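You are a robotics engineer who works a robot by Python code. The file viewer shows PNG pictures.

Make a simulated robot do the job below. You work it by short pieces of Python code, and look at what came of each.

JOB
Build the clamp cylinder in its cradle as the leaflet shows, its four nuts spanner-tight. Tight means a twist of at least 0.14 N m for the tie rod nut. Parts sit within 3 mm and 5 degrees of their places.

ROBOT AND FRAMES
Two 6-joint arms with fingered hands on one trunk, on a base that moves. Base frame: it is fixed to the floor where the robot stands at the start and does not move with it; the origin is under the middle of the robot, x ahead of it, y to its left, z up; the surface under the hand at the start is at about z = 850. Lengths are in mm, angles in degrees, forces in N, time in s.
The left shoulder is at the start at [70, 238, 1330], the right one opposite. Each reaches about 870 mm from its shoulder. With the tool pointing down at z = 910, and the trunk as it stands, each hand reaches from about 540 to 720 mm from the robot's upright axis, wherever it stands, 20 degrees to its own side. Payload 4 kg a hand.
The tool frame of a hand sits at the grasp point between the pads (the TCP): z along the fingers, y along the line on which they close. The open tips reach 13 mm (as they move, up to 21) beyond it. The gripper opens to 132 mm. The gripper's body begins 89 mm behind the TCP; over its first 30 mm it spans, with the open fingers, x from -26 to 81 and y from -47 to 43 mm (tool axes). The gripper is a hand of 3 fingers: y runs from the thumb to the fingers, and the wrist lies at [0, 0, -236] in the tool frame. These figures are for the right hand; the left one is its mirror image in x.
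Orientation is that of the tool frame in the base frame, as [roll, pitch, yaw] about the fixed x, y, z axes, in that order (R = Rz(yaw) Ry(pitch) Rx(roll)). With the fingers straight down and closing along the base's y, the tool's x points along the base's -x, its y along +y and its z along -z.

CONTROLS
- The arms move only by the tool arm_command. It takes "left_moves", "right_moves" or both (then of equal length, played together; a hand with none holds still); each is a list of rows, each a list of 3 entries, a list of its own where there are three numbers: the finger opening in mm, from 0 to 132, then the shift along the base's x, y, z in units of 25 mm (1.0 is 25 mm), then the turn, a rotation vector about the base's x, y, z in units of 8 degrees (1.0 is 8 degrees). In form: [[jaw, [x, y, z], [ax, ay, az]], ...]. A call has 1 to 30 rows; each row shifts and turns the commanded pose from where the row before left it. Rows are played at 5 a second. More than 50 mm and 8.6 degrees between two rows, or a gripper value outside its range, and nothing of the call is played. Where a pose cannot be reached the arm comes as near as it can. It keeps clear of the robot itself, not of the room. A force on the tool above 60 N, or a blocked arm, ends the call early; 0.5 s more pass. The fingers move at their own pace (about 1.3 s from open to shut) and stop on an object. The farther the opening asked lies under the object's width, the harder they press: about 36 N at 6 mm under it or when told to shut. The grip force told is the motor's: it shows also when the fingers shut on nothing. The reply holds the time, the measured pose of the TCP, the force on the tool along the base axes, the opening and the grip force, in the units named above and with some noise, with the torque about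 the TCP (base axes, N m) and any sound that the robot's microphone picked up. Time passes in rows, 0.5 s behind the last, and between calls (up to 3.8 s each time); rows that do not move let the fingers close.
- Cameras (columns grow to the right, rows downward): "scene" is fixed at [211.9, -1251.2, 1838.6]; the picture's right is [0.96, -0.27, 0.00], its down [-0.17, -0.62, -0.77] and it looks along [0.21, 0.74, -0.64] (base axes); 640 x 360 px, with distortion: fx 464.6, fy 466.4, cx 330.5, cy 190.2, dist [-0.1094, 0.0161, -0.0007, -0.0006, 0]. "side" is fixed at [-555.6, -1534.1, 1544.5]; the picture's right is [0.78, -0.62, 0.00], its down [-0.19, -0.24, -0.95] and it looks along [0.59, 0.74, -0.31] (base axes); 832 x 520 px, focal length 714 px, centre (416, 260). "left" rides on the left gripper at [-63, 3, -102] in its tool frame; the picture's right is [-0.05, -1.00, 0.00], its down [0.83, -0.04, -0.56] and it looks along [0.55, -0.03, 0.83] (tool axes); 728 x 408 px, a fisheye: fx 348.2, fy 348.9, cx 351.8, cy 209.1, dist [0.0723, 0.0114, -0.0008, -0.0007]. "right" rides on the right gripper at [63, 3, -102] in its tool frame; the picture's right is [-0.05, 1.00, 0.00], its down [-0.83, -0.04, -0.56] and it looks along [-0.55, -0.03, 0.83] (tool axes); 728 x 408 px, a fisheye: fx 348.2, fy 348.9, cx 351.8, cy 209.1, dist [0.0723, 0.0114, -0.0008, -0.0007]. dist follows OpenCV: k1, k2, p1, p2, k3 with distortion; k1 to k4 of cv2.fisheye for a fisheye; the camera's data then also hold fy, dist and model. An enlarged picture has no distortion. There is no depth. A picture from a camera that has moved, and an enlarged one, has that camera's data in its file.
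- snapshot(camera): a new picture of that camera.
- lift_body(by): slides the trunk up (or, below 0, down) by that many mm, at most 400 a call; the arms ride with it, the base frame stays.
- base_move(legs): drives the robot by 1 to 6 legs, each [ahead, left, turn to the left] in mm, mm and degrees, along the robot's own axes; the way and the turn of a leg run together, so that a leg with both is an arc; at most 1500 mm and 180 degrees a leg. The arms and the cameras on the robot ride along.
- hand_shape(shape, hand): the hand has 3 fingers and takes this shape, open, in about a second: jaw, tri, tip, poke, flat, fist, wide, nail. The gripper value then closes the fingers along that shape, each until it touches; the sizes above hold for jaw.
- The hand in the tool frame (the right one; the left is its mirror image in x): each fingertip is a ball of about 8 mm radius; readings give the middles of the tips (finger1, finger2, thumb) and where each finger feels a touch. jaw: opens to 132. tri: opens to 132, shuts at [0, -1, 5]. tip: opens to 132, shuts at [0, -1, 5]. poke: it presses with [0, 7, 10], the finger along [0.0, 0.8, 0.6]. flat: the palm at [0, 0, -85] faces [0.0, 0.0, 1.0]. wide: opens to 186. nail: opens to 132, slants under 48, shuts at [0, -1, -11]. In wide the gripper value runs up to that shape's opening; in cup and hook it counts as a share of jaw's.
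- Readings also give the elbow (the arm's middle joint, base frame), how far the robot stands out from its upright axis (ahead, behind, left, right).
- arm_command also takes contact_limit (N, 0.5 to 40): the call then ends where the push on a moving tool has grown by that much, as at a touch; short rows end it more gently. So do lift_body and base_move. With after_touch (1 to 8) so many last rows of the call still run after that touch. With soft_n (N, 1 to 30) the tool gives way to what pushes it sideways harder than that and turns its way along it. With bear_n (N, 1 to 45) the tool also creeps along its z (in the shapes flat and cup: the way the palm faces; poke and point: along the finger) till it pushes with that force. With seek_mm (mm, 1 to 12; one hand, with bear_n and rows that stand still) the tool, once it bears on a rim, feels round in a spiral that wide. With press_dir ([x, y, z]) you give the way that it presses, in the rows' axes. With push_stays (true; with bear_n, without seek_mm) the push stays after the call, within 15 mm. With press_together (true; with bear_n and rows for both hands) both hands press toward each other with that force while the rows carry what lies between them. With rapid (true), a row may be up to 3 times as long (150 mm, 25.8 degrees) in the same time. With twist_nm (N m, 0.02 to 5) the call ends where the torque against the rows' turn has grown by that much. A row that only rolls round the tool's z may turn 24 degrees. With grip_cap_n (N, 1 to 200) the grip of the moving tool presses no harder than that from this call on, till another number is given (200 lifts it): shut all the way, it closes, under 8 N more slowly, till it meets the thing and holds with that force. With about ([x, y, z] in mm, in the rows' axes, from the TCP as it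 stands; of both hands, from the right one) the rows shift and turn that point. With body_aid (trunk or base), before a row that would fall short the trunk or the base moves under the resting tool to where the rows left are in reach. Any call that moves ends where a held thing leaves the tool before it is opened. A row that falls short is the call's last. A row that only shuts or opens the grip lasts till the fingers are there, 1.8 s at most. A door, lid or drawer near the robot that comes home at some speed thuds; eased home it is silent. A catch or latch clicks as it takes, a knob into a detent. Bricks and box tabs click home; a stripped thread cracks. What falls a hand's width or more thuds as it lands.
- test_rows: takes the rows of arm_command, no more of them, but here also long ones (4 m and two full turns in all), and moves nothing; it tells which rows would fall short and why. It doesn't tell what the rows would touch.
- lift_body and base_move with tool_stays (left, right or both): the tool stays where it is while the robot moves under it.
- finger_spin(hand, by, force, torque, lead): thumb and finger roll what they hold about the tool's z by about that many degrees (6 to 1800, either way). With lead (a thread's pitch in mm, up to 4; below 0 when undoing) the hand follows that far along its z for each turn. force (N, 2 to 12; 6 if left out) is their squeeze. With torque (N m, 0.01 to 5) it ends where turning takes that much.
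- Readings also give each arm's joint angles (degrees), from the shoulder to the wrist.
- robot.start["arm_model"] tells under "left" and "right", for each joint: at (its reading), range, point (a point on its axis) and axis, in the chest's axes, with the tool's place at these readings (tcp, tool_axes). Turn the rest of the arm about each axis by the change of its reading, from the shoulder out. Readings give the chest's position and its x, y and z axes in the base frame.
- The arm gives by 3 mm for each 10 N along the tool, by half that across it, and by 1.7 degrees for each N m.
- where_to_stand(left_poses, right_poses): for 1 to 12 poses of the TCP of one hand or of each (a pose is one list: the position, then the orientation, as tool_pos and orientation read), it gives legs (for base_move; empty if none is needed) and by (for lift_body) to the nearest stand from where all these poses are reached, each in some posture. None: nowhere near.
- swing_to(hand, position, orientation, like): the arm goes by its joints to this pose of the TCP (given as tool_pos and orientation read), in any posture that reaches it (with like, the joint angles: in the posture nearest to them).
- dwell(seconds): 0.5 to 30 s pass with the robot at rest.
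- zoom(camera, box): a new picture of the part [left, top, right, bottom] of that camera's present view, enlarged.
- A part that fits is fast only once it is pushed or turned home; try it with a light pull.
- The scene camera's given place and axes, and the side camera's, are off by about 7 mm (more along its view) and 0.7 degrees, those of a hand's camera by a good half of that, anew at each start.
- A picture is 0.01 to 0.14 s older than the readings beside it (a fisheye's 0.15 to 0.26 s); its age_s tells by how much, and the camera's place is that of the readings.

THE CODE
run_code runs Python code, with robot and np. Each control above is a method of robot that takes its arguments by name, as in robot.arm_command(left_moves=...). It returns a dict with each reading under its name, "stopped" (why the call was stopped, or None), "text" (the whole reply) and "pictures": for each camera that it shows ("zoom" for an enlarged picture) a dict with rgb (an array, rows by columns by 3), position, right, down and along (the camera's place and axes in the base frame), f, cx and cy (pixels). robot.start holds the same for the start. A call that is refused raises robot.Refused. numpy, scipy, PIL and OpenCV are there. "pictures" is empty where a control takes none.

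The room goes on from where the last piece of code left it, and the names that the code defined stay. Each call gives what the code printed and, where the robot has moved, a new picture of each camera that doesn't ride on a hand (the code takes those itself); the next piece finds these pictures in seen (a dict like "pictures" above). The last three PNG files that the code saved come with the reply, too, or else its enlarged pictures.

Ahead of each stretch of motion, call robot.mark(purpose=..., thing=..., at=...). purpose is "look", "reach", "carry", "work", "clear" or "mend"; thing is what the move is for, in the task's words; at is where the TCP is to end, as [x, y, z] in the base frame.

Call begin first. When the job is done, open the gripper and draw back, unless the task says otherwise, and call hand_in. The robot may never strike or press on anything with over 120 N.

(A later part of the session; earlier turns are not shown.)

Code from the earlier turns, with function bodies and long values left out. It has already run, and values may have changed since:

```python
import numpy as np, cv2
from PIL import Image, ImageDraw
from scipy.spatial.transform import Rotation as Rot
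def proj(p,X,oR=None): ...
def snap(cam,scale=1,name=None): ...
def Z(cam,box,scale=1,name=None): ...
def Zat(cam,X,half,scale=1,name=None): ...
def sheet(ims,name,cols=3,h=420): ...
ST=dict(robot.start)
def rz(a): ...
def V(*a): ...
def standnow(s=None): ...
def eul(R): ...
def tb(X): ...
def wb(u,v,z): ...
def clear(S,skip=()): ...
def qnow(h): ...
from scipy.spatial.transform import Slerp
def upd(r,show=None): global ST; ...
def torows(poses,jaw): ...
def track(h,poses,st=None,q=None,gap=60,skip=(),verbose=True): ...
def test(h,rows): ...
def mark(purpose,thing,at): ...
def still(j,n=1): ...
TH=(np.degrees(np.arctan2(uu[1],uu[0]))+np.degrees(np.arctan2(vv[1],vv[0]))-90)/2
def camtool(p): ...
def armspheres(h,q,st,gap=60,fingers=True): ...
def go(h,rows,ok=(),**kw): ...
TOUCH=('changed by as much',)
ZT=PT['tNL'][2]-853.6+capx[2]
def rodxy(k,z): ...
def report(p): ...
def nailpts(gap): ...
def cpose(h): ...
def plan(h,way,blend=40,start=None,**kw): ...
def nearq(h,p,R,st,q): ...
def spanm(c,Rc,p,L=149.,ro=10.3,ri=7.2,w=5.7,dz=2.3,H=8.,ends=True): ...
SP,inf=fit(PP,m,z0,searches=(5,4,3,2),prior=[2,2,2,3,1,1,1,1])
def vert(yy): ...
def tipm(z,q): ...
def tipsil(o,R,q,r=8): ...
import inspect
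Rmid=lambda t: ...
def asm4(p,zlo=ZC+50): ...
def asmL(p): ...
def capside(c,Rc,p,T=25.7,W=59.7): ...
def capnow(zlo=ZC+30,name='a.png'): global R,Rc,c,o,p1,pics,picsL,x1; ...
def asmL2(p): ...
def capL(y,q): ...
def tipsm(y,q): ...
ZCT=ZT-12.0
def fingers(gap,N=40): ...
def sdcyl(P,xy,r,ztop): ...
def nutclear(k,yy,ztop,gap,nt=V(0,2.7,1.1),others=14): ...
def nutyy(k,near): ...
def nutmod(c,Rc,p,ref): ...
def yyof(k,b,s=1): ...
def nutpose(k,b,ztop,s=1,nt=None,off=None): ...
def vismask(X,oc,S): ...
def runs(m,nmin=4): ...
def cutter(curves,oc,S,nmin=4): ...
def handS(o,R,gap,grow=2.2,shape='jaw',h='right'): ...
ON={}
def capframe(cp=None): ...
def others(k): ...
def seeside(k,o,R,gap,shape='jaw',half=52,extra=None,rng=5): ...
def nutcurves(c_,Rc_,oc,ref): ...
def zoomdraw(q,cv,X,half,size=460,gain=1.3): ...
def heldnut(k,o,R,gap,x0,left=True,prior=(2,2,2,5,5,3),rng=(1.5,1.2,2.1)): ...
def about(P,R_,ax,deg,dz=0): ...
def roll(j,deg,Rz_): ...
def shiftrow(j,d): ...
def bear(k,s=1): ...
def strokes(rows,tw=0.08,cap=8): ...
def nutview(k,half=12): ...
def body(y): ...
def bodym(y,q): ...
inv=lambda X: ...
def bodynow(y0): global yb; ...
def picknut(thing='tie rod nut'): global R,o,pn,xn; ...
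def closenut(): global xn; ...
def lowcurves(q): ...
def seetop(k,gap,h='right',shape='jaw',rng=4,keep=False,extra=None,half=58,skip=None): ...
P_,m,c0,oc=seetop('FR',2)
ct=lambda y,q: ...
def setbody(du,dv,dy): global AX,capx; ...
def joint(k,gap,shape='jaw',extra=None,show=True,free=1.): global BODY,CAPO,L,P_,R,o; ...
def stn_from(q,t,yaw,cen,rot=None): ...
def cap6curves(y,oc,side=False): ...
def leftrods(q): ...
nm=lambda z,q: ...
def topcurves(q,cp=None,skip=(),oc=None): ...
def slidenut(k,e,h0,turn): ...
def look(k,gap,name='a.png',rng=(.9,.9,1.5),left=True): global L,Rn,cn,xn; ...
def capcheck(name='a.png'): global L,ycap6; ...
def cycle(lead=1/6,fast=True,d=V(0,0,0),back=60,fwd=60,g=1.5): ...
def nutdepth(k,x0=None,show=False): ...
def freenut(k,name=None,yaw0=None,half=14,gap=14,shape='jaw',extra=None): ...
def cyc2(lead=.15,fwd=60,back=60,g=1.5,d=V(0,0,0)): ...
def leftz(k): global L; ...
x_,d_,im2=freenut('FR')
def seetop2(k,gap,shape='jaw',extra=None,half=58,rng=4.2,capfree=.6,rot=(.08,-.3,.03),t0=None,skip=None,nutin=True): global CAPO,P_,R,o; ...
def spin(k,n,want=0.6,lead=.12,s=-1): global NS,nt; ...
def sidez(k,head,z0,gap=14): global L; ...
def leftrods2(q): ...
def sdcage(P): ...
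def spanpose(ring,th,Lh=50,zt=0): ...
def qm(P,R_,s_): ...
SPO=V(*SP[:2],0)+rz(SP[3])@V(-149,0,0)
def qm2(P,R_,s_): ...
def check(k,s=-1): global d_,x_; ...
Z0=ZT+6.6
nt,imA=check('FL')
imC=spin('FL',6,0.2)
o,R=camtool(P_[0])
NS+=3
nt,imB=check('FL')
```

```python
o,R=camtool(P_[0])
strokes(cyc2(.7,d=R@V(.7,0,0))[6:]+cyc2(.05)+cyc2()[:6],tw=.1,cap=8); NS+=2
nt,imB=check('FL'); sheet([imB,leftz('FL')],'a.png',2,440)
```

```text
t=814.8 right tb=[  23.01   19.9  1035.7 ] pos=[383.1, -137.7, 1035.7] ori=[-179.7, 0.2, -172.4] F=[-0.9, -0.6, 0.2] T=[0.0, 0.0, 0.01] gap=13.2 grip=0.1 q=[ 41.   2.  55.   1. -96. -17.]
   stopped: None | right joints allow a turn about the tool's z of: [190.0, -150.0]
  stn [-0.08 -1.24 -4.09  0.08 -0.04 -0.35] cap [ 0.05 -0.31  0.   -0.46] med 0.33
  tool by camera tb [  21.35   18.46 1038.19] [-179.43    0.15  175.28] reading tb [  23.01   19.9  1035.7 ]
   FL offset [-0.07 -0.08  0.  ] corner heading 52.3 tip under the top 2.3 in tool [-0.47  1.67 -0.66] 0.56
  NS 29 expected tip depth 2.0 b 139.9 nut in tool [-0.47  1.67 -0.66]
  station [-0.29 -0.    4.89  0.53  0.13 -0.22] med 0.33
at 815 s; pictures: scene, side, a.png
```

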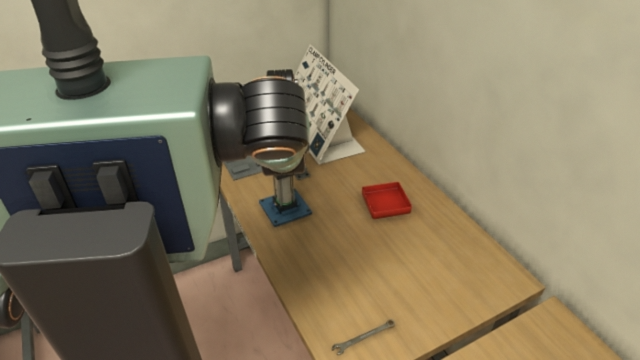

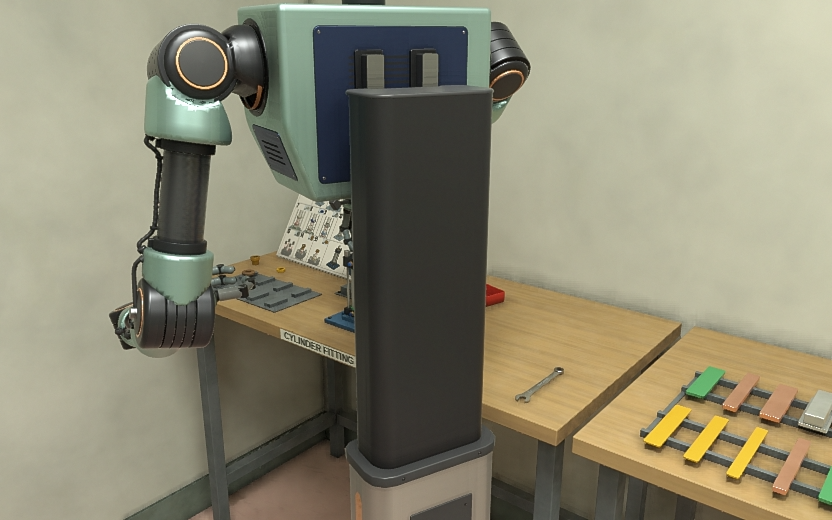

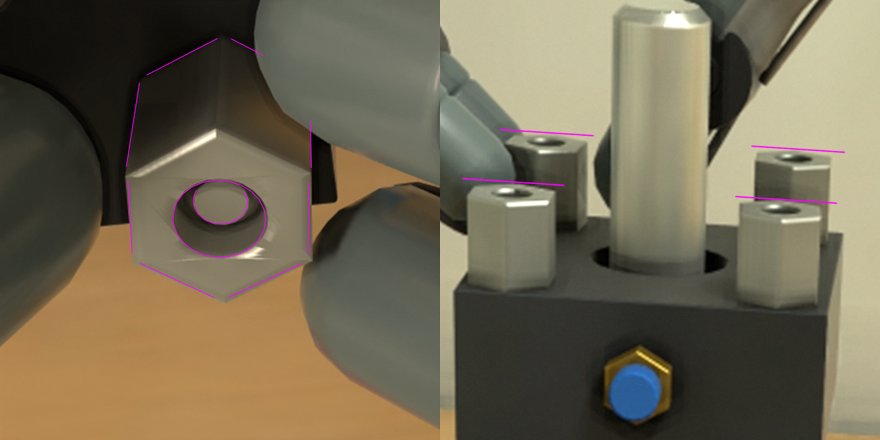

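```python
ON['FL']=ZCT+14.1; st=standnow()
thS=SP[3]-TH; PS,RS=spanpose(SPO+V(0,0,852.5),thS,47); print(tb(PS),eul(RS))
P0,R0=cpose('right')
way=[(P0+V(0,0,21),R0),(wb(62,22,1064),R0),(wb(95,-110,1040),R0),(wb(20,-380,925),RS),(PS+V(0,0,50),RS)]
ps=plan('right',way,blend=[12,25,60,70],v=32,acc=.3); track('right',ps,gap=16,skip=('table','nuts')); rows=torows(ps,14); print(len(rows)); test('right',rows)
print([clear(armspheres('right',nearq('right',a,b,st,qnow('right')),st,14),skip=('table','nuts'))[0] for (a,b) in ps])
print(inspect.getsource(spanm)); print(nailpts(14)); 
```

```text
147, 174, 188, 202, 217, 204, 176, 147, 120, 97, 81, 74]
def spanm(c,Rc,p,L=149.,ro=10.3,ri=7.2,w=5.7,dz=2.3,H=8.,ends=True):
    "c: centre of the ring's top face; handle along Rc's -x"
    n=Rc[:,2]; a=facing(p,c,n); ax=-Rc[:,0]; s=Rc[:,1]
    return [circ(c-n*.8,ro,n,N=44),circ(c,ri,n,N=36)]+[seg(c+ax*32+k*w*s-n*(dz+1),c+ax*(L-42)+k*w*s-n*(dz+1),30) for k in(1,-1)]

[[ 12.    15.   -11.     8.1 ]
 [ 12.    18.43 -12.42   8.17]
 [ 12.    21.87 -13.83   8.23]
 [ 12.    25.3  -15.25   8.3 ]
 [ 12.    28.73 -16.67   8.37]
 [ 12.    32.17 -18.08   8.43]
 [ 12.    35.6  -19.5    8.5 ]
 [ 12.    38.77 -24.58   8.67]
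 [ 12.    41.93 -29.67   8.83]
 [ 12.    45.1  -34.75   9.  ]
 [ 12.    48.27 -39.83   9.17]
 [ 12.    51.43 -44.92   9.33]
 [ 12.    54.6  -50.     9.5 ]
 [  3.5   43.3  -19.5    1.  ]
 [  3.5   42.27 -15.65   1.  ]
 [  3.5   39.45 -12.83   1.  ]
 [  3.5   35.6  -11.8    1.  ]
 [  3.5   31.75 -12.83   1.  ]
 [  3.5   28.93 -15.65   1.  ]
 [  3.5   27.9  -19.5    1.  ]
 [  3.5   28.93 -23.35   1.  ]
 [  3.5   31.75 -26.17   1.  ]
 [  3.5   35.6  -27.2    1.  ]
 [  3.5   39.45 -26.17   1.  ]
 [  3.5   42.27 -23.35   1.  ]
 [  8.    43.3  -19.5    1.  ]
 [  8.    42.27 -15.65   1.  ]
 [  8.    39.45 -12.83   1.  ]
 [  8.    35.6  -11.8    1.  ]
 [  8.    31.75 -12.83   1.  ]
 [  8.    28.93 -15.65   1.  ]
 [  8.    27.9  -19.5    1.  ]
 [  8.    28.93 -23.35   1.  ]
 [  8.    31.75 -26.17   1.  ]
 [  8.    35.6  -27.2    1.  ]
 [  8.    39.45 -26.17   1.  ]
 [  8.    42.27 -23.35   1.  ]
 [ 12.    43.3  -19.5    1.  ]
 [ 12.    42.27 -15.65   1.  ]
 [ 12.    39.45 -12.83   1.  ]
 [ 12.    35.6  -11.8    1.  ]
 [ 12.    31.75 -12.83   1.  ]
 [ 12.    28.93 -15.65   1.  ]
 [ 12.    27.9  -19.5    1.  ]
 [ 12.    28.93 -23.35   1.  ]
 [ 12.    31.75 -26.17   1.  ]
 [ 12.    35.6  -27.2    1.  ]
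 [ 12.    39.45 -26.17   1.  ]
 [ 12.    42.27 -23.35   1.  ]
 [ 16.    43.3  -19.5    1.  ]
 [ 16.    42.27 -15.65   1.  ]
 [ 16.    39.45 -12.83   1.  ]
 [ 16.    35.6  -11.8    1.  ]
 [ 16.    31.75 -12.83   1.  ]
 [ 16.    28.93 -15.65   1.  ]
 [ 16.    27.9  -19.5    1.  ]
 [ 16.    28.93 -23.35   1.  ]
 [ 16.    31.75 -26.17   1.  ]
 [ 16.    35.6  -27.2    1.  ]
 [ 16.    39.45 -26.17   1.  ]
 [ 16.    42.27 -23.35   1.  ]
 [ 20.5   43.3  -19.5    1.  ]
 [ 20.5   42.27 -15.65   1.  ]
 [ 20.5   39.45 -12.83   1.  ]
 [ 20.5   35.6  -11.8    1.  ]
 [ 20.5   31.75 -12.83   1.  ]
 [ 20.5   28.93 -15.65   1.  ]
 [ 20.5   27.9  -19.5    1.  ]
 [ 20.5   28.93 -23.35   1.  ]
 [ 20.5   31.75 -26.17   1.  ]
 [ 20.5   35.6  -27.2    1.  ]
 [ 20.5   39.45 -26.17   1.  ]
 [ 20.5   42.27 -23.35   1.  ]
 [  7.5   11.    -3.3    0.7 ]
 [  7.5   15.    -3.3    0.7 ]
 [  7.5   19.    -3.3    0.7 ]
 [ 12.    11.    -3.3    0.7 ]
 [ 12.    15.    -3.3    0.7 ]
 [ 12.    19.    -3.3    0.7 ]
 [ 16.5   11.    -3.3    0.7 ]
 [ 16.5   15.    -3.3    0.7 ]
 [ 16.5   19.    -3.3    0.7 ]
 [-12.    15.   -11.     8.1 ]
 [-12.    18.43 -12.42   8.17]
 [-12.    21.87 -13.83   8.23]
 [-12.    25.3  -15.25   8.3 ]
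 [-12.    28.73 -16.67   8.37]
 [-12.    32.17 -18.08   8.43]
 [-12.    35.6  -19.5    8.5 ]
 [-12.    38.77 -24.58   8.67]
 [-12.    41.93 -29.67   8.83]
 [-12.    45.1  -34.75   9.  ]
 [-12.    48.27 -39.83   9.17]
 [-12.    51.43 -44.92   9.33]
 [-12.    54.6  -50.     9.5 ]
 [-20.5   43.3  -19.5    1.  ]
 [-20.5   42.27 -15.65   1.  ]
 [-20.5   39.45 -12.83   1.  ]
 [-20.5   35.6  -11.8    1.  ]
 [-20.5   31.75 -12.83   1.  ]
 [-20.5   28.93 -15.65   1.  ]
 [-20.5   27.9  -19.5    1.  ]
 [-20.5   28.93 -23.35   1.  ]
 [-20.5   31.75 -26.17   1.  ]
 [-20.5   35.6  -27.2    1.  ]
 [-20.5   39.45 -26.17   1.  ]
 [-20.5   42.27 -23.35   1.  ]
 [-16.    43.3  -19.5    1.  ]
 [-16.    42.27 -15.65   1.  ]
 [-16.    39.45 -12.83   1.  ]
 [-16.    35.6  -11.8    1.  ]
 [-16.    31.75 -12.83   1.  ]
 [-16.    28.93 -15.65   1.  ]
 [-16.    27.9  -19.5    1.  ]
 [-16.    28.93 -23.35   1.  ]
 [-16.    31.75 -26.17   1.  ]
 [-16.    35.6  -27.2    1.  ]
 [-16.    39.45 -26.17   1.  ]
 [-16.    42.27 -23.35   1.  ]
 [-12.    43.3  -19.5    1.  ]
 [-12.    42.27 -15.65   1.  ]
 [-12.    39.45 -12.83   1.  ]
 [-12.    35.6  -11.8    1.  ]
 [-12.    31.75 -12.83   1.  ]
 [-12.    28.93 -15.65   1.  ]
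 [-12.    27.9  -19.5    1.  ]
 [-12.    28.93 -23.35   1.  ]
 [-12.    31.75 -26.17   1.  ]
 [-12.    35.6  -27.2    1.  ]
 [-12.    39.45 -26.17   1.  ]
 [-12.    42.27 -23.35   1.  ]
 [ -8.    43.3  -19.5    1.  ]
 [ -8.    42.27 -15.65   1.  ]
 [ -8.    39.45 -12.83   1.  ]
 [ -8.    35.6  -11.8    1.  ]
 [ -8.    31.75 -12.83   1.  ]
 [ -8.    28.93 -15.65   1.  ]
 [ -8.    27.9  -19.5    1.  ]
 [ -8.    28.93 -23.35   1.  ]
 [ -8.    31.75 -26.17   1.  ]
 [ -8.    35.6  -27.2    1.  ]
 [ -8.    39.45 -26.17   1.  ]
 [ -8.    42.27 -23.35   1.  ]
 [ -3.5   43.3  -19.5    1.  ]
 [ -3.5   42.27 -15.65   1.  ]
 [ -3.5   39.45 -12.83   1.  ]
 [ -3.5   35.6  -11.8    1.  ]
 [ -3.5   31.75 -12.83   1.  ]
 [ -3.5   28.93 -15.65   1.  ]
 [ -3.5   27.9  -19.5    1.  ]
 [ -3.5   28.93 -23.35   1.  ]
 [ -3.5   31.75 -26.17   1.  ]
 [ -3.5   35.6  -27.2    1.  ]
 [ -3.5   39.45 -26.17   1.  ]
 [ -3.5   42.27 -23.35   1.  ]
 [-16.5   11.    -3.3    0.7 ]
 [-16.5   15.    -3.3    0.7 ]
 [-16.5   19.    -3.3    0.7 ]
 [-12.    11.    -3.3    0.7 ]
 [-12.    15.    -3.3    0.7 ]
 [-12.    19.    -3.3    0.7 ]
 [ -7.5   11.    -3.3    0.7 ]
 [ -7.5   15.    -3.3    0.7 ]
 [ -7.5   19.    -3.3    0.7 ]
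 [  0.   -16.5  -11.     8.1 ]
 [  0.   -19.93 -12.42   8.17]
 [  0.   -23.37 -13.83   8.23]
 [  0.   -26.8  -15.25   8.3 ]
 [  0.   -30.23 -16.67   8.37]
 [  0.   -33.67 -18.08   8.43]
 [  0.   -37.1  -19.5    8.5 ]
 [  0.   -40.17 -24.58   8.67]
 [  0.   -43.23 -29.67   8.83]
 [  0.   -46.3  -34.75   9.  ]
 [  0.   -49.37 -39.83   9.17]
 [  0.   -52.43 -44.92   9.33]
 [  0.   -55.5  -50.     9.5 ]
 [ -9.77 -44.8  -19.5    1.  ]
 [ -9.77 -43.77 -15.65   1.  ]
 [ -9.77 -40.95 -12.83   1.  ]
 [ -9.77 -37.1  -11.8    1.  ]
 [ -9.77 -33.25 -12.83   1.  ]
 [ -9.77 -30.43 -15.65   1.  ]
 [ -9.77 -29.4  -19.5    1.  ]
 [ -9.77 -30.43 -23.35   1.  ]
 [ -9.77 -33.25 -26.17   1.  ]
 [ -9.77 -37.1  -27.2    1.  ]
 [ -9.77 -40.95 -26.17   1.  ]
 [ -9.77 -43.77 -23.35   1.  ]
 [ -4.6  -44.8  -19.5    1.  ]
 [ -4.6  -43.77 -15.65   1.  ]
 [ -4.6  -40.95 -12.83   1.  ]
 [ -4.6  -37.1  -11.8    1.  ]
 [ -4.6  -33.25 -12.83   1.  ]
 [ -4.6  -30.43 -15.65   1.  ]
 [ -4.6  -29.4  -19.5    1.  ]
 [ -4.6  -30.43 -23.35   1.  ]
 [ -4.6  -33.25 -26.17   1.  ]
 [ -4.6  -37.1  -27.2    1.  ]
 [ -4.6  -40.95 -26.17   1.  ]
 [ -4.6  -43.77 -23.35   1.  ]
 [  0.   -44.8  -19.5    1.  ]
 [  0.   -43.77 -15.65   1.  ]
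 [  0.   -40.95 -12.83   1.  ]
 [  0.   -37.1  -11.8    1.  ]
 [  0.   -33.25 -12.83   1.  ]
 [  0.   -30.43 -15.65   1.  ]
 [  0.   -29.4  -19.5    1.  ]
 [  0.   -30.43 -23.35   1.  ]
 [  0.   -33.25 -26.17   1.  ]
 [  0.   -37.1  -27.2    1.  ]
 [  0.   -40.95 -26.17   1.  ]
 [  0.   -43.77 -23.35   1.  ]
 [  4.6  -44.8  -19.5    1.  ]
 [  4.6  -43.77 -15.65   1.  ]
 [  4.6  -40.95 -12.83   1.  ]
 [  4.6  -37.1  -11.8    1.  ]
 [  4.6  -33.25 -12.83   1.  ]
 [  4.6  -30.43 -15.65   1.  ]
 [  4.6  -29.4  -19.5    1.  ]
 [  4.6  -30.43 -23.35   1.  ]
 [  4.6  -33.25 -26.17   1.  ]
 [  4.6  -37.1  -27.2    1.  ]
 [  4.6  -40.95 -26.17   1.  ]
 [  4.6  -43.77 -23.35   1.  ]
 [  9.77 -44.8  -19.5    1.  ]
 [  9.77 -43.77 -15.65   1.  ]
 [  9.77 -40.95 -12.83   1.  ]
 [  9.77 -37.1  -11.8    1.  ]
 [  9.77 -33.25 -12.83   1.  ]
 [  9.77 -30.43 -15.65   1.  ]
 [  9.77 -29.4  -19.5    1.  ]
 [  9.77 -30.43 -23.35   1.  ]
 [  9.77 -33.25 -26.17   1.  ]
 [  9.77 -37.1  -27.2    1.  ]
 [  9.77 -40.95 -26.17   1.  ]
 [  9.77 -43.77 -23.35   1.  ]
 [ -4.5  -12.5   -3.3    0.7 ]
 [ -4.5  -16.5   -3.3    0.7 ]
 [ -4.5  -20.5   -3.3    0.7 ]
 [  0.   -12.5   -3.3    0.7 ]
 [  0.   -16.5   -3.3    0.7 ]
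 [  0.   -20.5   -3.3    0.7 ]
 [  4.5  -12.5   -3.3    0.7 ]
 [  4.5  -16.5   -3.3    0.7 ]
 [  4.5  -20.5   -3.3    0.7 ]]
at 815 s; pictures: scene, side
```

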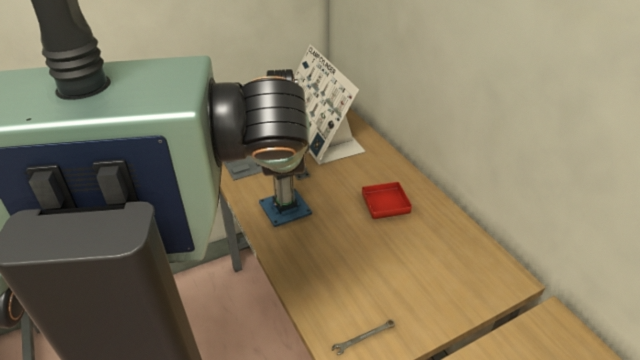

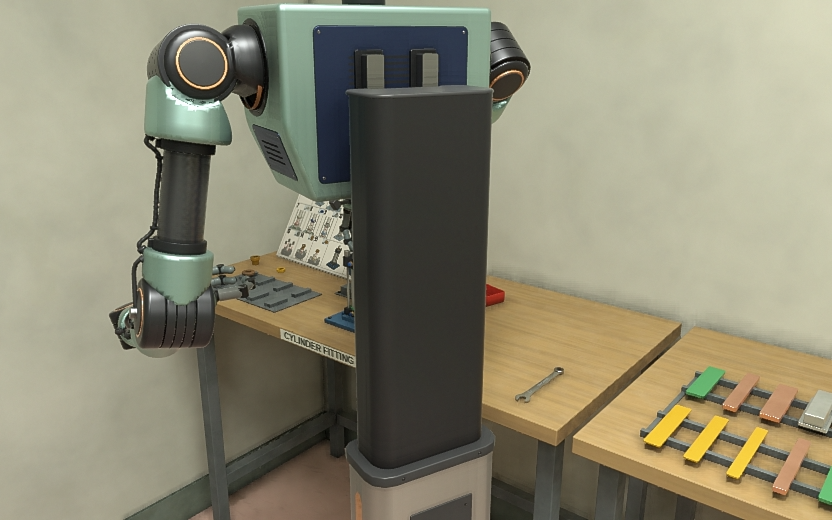

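```python
print(tb(PS),eul(RS)); track('right',ps,gap=16,skip=('table','nuts')); print(len(rows)); test('right',rows)
print([clear(armspheres('right',nearq('right',a,b,st,qnow('right')),st,14),skip=('table','nuts'))[0] for (a,b) in ps])
```

```text
[ -44.2  -514.81  852.5 ] [179.99999999999997, 0.0, -168.92340358047]
  23 rows; q min [ -61.    2.   50.    1. -104.  -20.] max [ 46.  47. 117.  36. -51.   5.] end [-61.  46. 117.  26. -51.   5.] margin 4.9 max step 8.3 clear (-15, 'cage/finger')
23
  test: every row is in reach
right fingertips at the last pose, as now bent (base frame): [[418.0, -662.0, 898.0], [442.0, -657.0, 897.0], [436.0, -689.0, 898.0]]
[-15, -6, 7, 17, 24, 29, 40, 53, 65, 78, 97, 121, 147, 174, 188, 202, 217, 204, 176, 147, 120, 97, 81, 74]
at 815 s; pictures: scene, side
```

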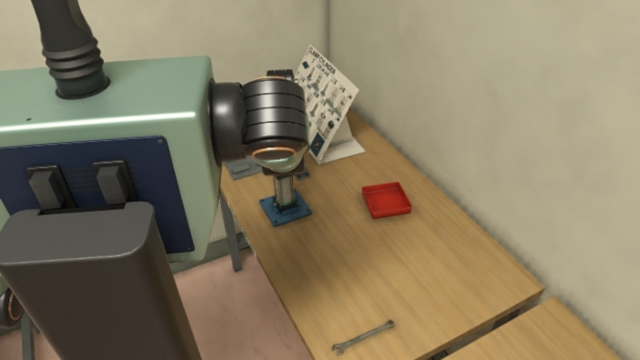

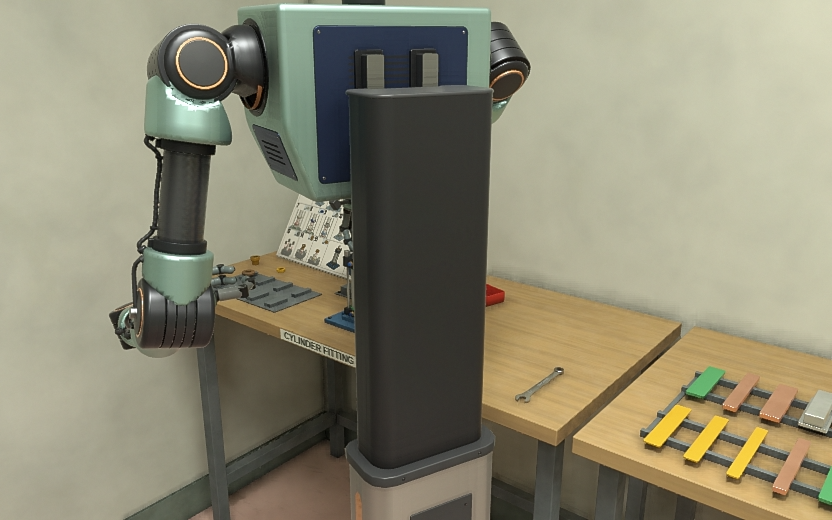

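```python
way[-1]=(PS+V(2,1,44),RS); ps=plan('right',way,blend=[12,25,60,70],v=32,acc=.3)
mark('reach','spanner',PS)
go('right',torows(ps,14))
r=robot.hand_shape(shape='nail',hand='right'); upd(r)
print(ST['right_fingertips'],ST['right_finger_gap'])
a=snap('right'); o,R=report(a)
b=Zat('right',SPO+V(0,0,860),28); c=Zat('right',SP[:3],22)
sheet([a['rgb'],b['rgb'],c['rgb']],'a.png',3,420)
```

```text
t=820.5 right tb=[ -41.02 -513.59  894.4 ] pos=[436.1, -672.4, 894.4] ori=[179.6, -0.4, -168.9] F=[0.0, 0.0, -0.4] T=[0.01, -0.02, -0.01] gap=14.2 grip=0.0 q=[-61.  45. 115.  27. -50.   3.]
   stopped: None | right joints allow a turn about the tool's z of: [160.0, -170.0]
[[12.0, 71.9, 6.3], [-12.0, 73.0, 5.4], [-0.2, -71.1, 4.6]] 124.4
  tool by camera tb [ -41.22 -512.35  896.29] [179.54  -0.45 178.48] reading tb [ -41.8 -512.5  895.7]
at 822 s; pictures: scene, side, a.png
```

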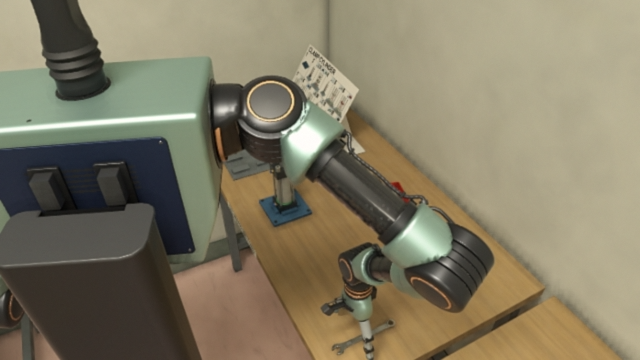

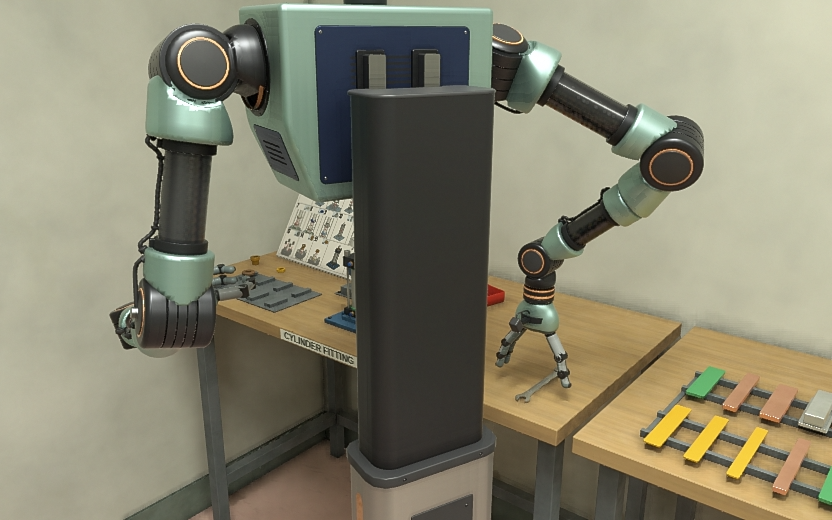

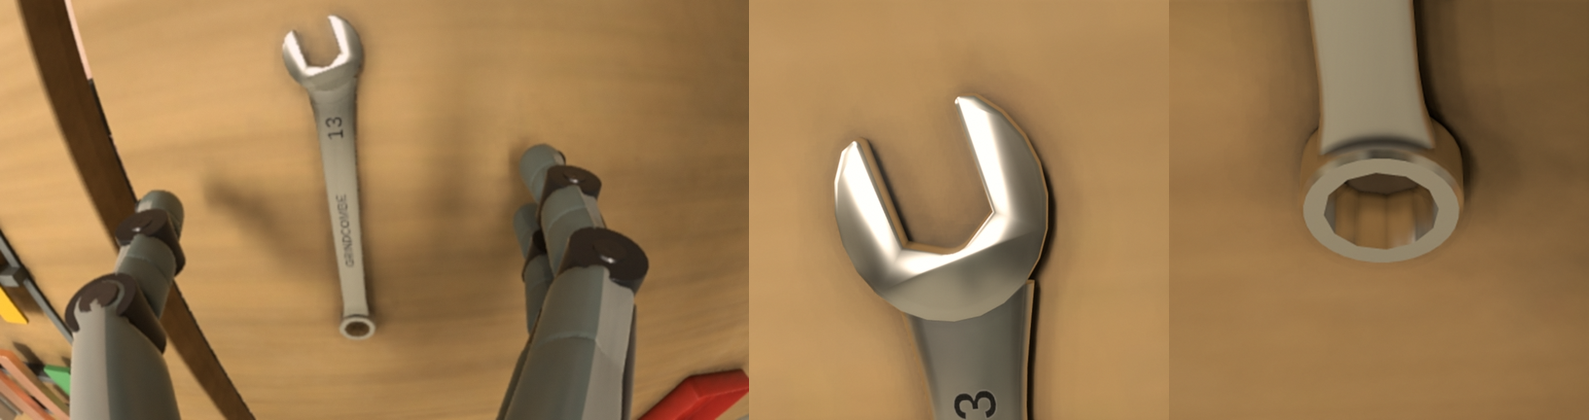

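```python
m_=lambda q:spanm(SP[:3],rz(SP[3]),q,ro=10.7,ri=7.3,w=5.9)
pics=[Zat('right',SP[:3],22),Zat('right',SP[:3]+rz(SP[3])@V(-70,0,0),60)]
a=snap('right'); big=Z('right',[230,0,420,130],name=None) if False else None
b=Zat('right',SPO+V(0,0,860),24)
def topview(q,cen,yaw,z,half=(90,20),res=8):
    "the picture laid flat on the plane z; x of the view runs along heading yaw"
    xs=np.arange(-half[0],half[0],1/res); ys=np.arange(half[1],-half[1],-1/res); X,Y=np.meshgrid(xs,ys)
    P=V(cen[0],cen[1],z)+np.stack([X,Y,0*X],-1).reshape(-1,3)@rz(yaw).T; uv=proj(q,P).reshape(*X.shape,2).astype(np.float32)
    return cv2.remap(q['rgb'],uv[...,0],uv[...,1],cv2.INTER_CUBIC)
def grid(im,half,res,step=5):
    im=im.copy()
    for x in np.arange(-half[0],half[0]+.1,step): cv2.line(im,(int((x+half[0])*res),0),(int((x+half[0])*res),8 if x%10 else 16),(255,0,255),1)
    for y in np.arange(-half[1],half[1]+.1,step): cv2.line(im,(0,int((y+half[1])*res)),(8 if y%10 else 16,int((y+half[1])*res)),(255,0,255),1)
    return im
sc_=Zat('scene',SPO+rz(SP[3])@V(75,0,858),100); sd=Zat('side',SPO+rz(SP[3])@V(75,0,858),100)
mid=SPO+rz(SP[3])@V(70,0,0); w=Zat('right',mid+V(0,0,858),110)
T=[grid(topview(q,mid,SP[3],859.5,(100,20),7),(100,20),7) for q in(w,sc_,sd)]
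Image.fromarray(np.vstack(T)).save('a.png')
Image.fromarray(grid(topview(b,SPO,SP[3],859.5,(25,20),20),(25,20),20)).save('b.png')
```

```text
at 822 s; pictures: a.png, b.png
```

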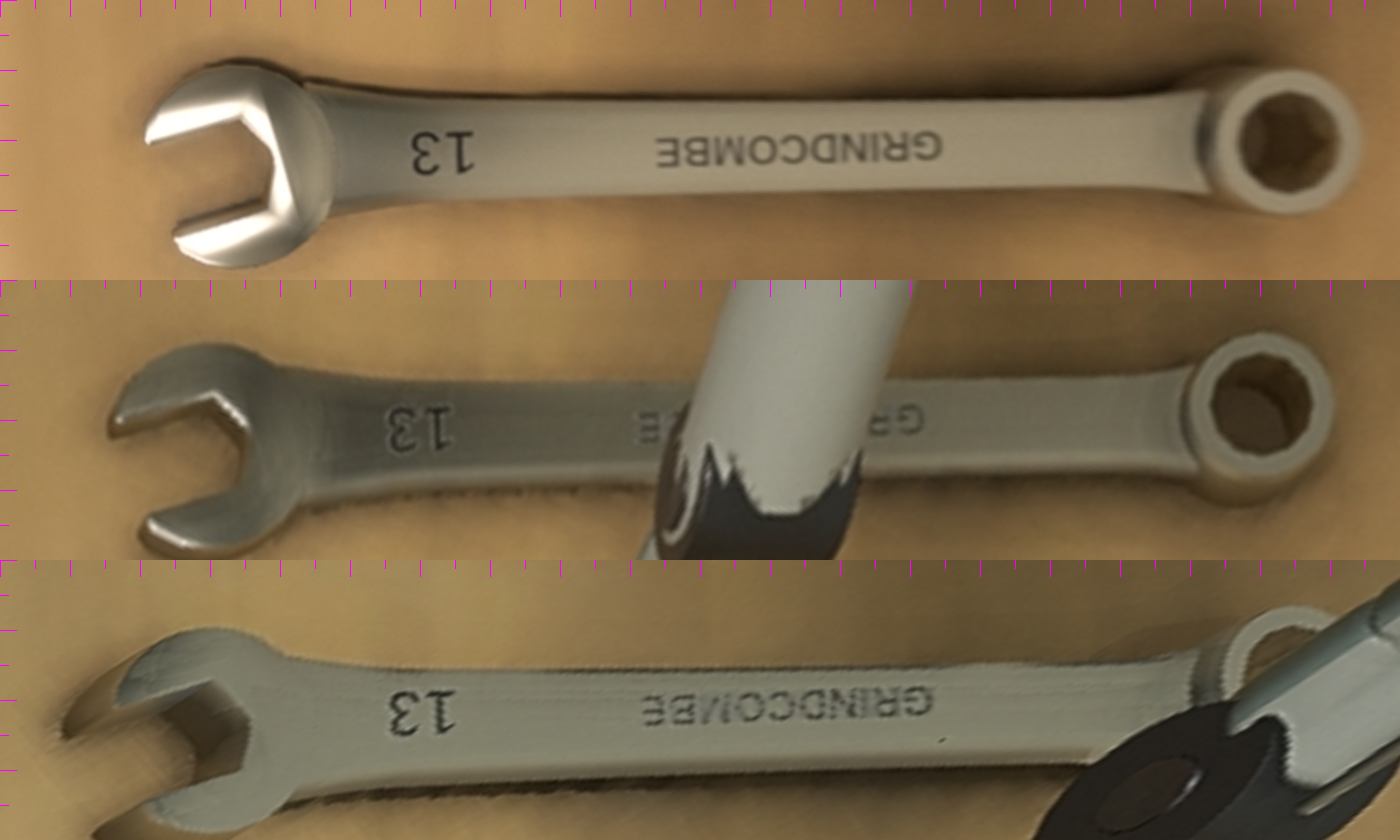

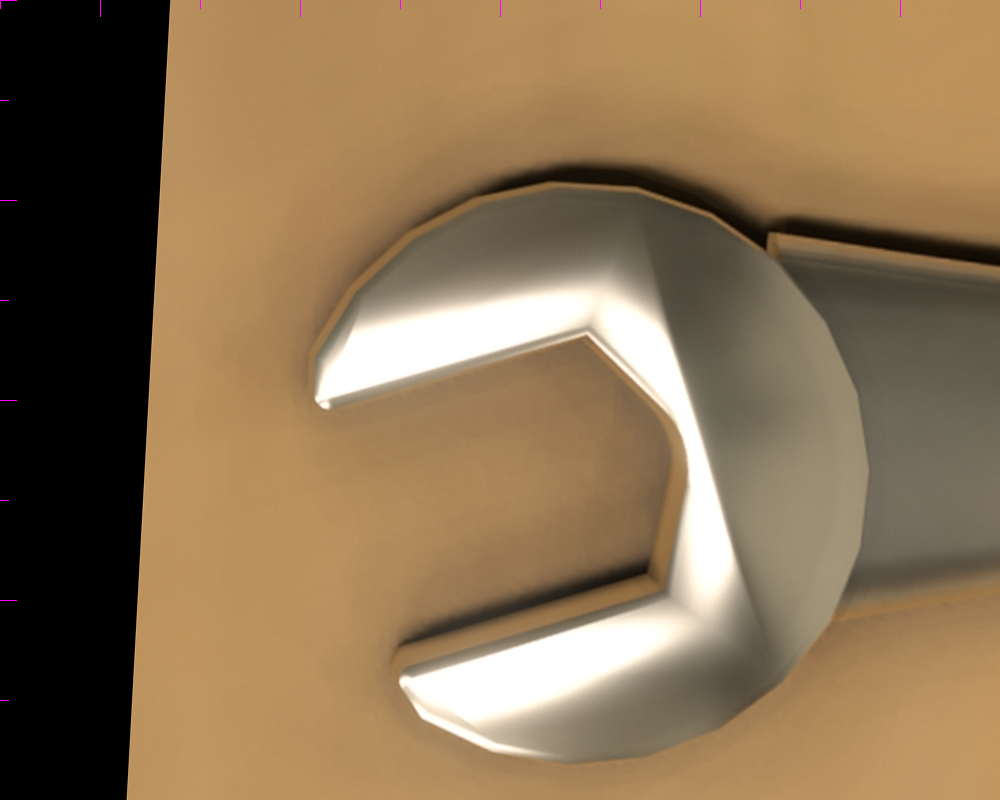

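```python
o,R=camtool(w); G=mid+rz(SP[3])@V(-19,-.9,0); P0,R0=cpose('right')
Rg=rz(SP[3]+.37+180)@np.diag([1.,-1,-1]); dR=Rg@R.T; print(Rot.from_matrix(dR).as_rotvec(degrees=True))
d=G-Rg@V(0,-.5,0)-o; d[2]=0; print(d)
dR=Rot.from_rotvec(Rot.from_matrix(dR).as_rotvec()*V(.6,.6,1)).as_matrix()
ps=[(P0,R0)]+[(P0+d*t+V(0,0,-z),Slerp([0,1],Rot.from_matrix([R0,dR@R0]))(t).as_matrix()) for t,z in((.1,.5),(.3,2),(.55,4.5),(.8,8),(1,12),(1,18),(1,26),(1,33),(1,37.5),(1,39))]
go('right',torows(ps,24)+still(24,3),contact_limit=3,ok=TOUCH)
print(ST['right_fingertips'])
w=snap('right'); o,R=report(w); w2=Zat('right',o+R@V(25,0,0),50)
def flatt(q,zt,xr=(-30,70),yr=25,res=10):
    "the picture laid flat on the tool plane z=zt; tool x to the right, tool y down"
    o,R=camtool(q); X,Y=np.meshgrid(np.arange(xr[0],xr[1],1/res),np.arange(-yr,yr,1/res))
    P=o+np.stack([X,Y,0*X+zt],-1).reshape(-1,3)@R.T; uv=proj(q,P).reshape(*X.shape,2).astype(np.float32); im=cv2.remap(q['rgb'],uv[...,0],uv[...,1],cv2.INTER_CUBIC)
    for x in range(xr[0],xr[1],5): cv2.line(im,(int((x-xr[0])*res),0),(int((x-xr[0])*res),8 if x%10 else (16 if x else 40)),(255,0,255),1)
    for y in range(-yr,yr,5): cv2.line(im,(0,int((y+yr)*res)),(8 if y%10 else (16 if y else 40),int((y+yr)*res)),(255,0,255),1)
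    return im
sd=Zat('side',o,60); sc_=Zat('scene',o,60)
Image.fromarray(flatt(w2,-3.5)).save('a.png'); sheet([sd['rgb'],sc_['rgb']],'b.png',2,400)
```

```text
[-0.37 -0.54  0.47]
[ 1.62 -2.68  0.  ]
t=824.5 right tb=[ -41.41 -517.19  856.6 ] pos=[436.5, -676.0, 856.6] ori=[179.8, -0.1, -168.4] F=[0.4, -0.5, 0.5] T=[-0.04, 0.02, 0.02] gap=24.6 grip=0.0 q=[-55.  36. 107.  26. -50.  -7.]
   stopped: None | left_mean force: [0.05, -0.48, -0.2] | right_mean force: [-0.18, 0.13, 0.26] | right joints allow a turn about the tool's z of: [180.0, -160.0]
[[12.2, 20.0, -11.8], [-11.3, 19.7, -11.5], [-1.0, -20.9, -11.7]]
  tool by camera tb [ -39.94 -517.32  858.21] [179.79  -0.07 179.16] reading tb [ -41.41 -517.19  856.6 ]
at 825 s; pictures: scene, side, a.png, b.png
```

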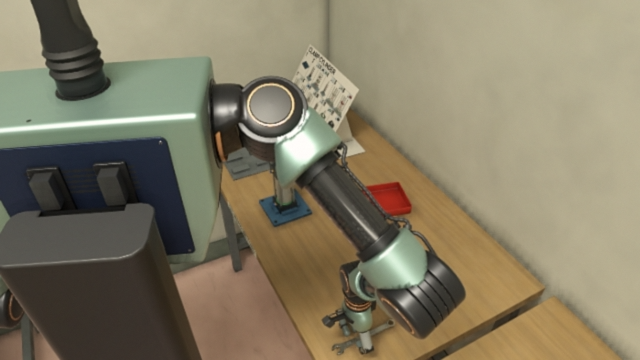

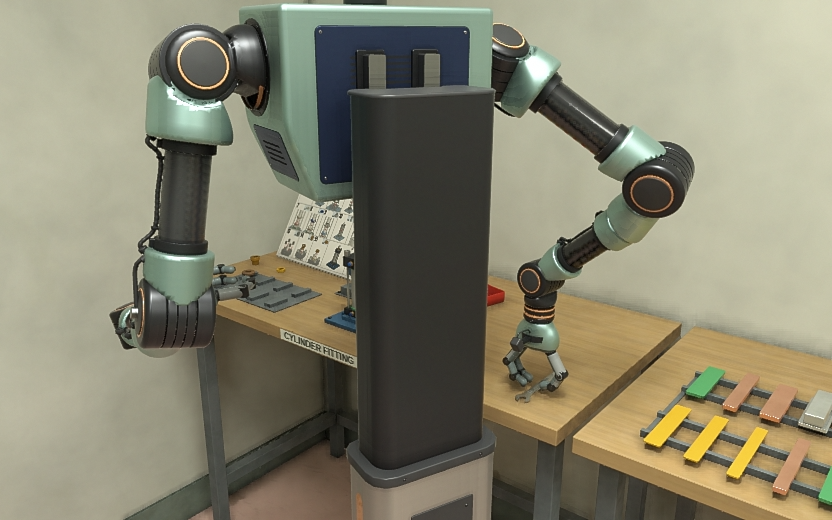

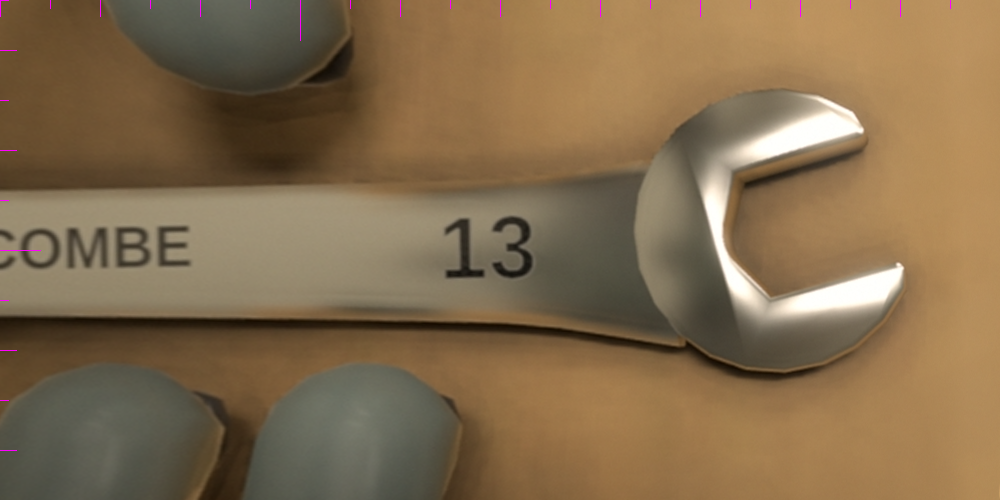

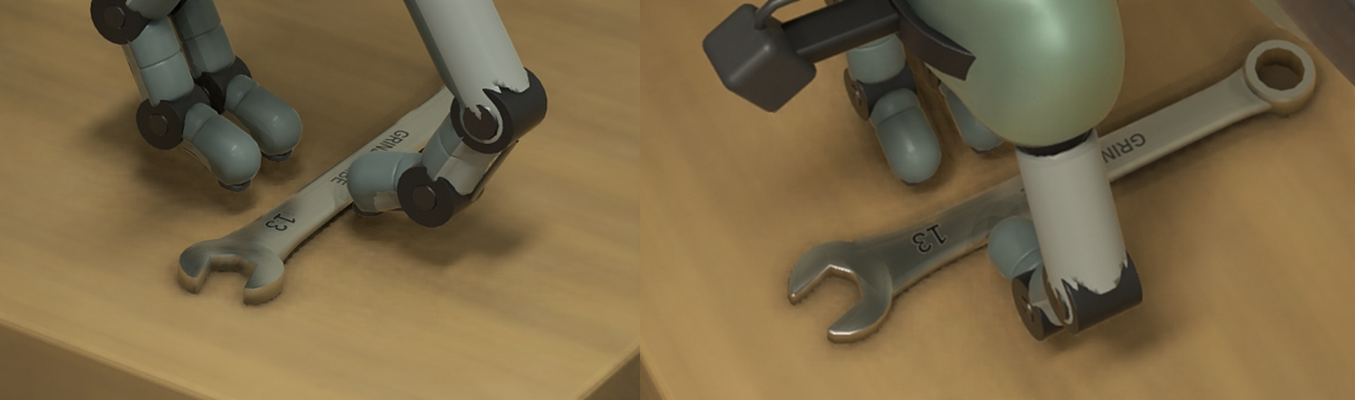

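```python
o,R=camtool(w2)
go('right',[shiftrow(24,R@V(0,.35,1.5))]*2+[shiftrow(24,V(0,0,-1))]*8,contact_limit=2,ok=TOUCH)
go('right',still(24,2)+still(0,6),bear_n=3,grip_cap_n=5)
print(ST['right_fingertips'])
w=snap('right'); o,R=report(w); w2=Zat('right',o+R@V(25,0,-5),50)
sd=Zat('side',o,50); sc_=Zat('scene',o,50)
Image.fromarray(flatt(w2,-8)).save('a.png'); sheet([sd['rgb'],sc_['rgb']],'b.png',2,400)
```

```text
t=826.9 right tb=[ -42.52 -515.72  847.1 ] pos=[435.1, -674.8, 847.1] ori=[179.8, -0.1, -168.4] F=[-0.4, 0.9, 1.1] T=[0.04, 0.03, -0.01] gap=24.5 grip=0.1 q=[-53.  34. 105.  26. -50.  -9.]
   stopped: None | right_touch: [[10.7, 15.5, -3.1], -, -] | right joints allow a turn about the tool's z of: [180.0, -160.0]
t=828.8 right tb=[ -42.19 -516.1   846.1 ] pos=[435.5, -675.1, 846.1] ori=[179.8, -0.1, -168.5] F=[0.0, 1.1, 2.1] T=[-0.01, -0.03, 0.02] gap=10.4 grip=4.9 q=[-53.  34. 105.  26. -50.  -9.]
   stopped: None | left_mean force: [-0.06, 0.15, 0.14] | right_mean force: [-0.03, 0.39, 3.19] | right_touch: [[12.1, 6.0, -8.5], [-10.9, 5.8, -8.3], [-0.3, -7.7, -7.3]] | right joints allow a turn about the tool's z of: [180.0, -160.0]
[[12.3, 12.3, -11.2], [-11.8, 12.2, -10.4], [-0.4, -15.5, -13.6]]
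  tool by camera tb [ -41.42 -516.44  846.43] [179.79  -0.05 179.01] reading tb [ -42.19 -516.1   846.1 ]
at 829 s; pictures: scene, side, a.png, b.png
```

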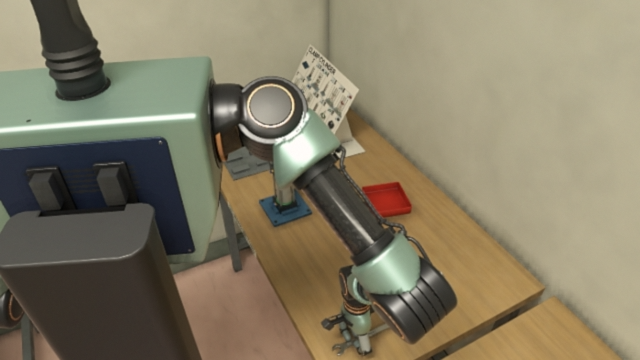

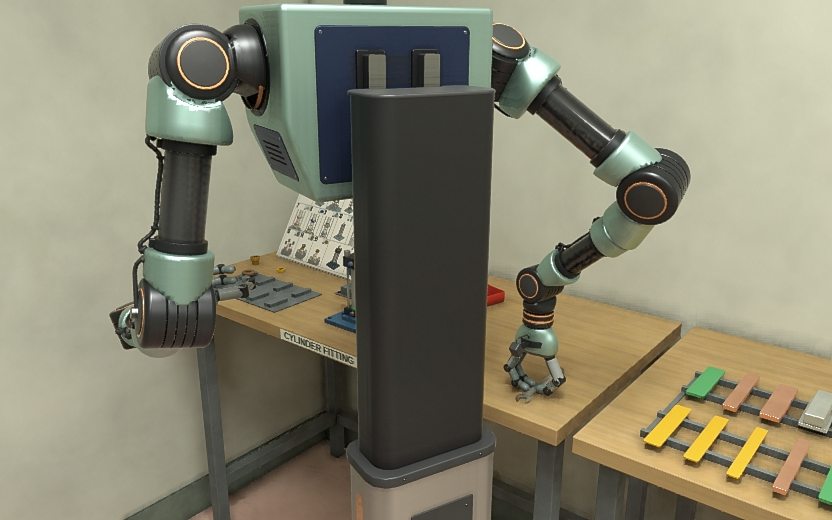

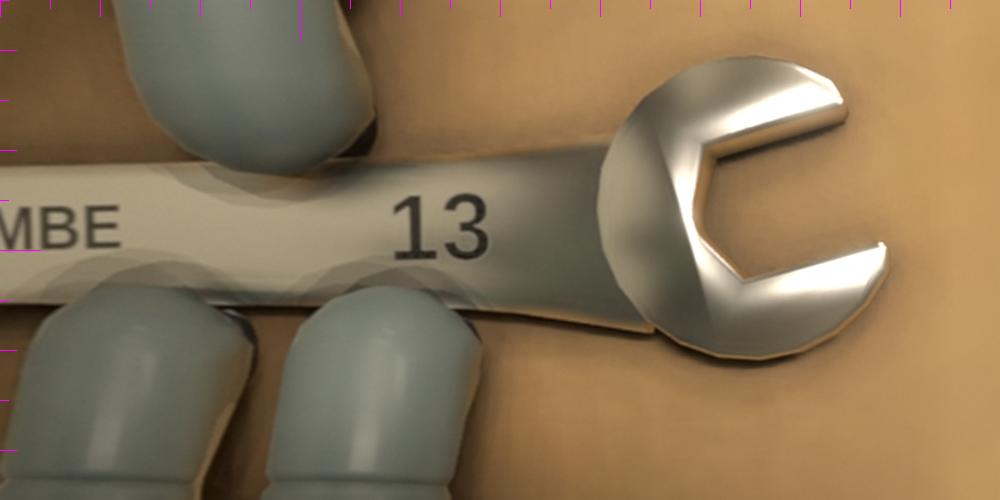

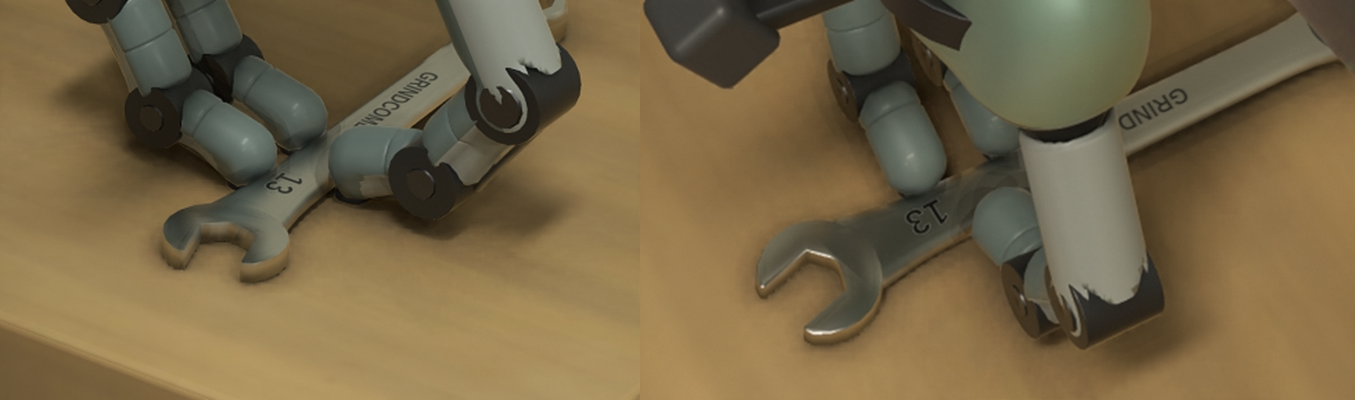

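```python
mark('carry','spanner',rodxy('FR',1045))
go('right',[shiftrow(0,V(0,0,z)) for z in(4,8,8)]+still(0,2),grip_cap_n=8)
print(ST['right_fingertips'])
def spanlook():
    global w,w2,o,R
    w=snap('right'); o,R=report(w); w2=Zat('right',o+R@V(25,0,-5),50)
    sd=Zat('side',o+R@V(-20,0,0),90); sc_=Zat('scene',o+R@V(-20,0,0),90)
    Image.fromarray(flatt(w2,-8)).save('a.png'); sheet([sd['rgb'],sc_['rgb']],'b.png',2,400)
spanlook()
```

```text
t=830.1 right tb=[ -42.3  -516.59  867.7 ] pos=[435.5, -675.6, 867.7] ori=[179.8, -0.1, -168.4] F=[0.6, 0.4, -1.6] T=[-0.01, 0.01, -0.02] gap=7.3 grip=8.1 q=[-56.  38. 109.  26. -50.  -5.]
   stopped: None | left_mean force: [-0.36, -0.28, -0.18] | right_mean force: [-0.14, 0.25, -0.36] | right_touch: [[9.4, 5.6, -4.0], [-8.4, 6.2, -3.1], [-2.5, -8.1, -5.1]] | right joints allow a turn about the tool's z of: [170.0, -160.0]
[[11.8, 10.7, -11.0], [-12.3, 10.9, -9.8], [-0.5, -14.2, -12.5]]
  tool by camera tb [ -40.39 -517.55  865.48] [179.93  -0.1  179.09] reading tb [ -42.3  -516.59  867.7 ]
at 830 s; pictures: scene, side, a.png, b.png
```

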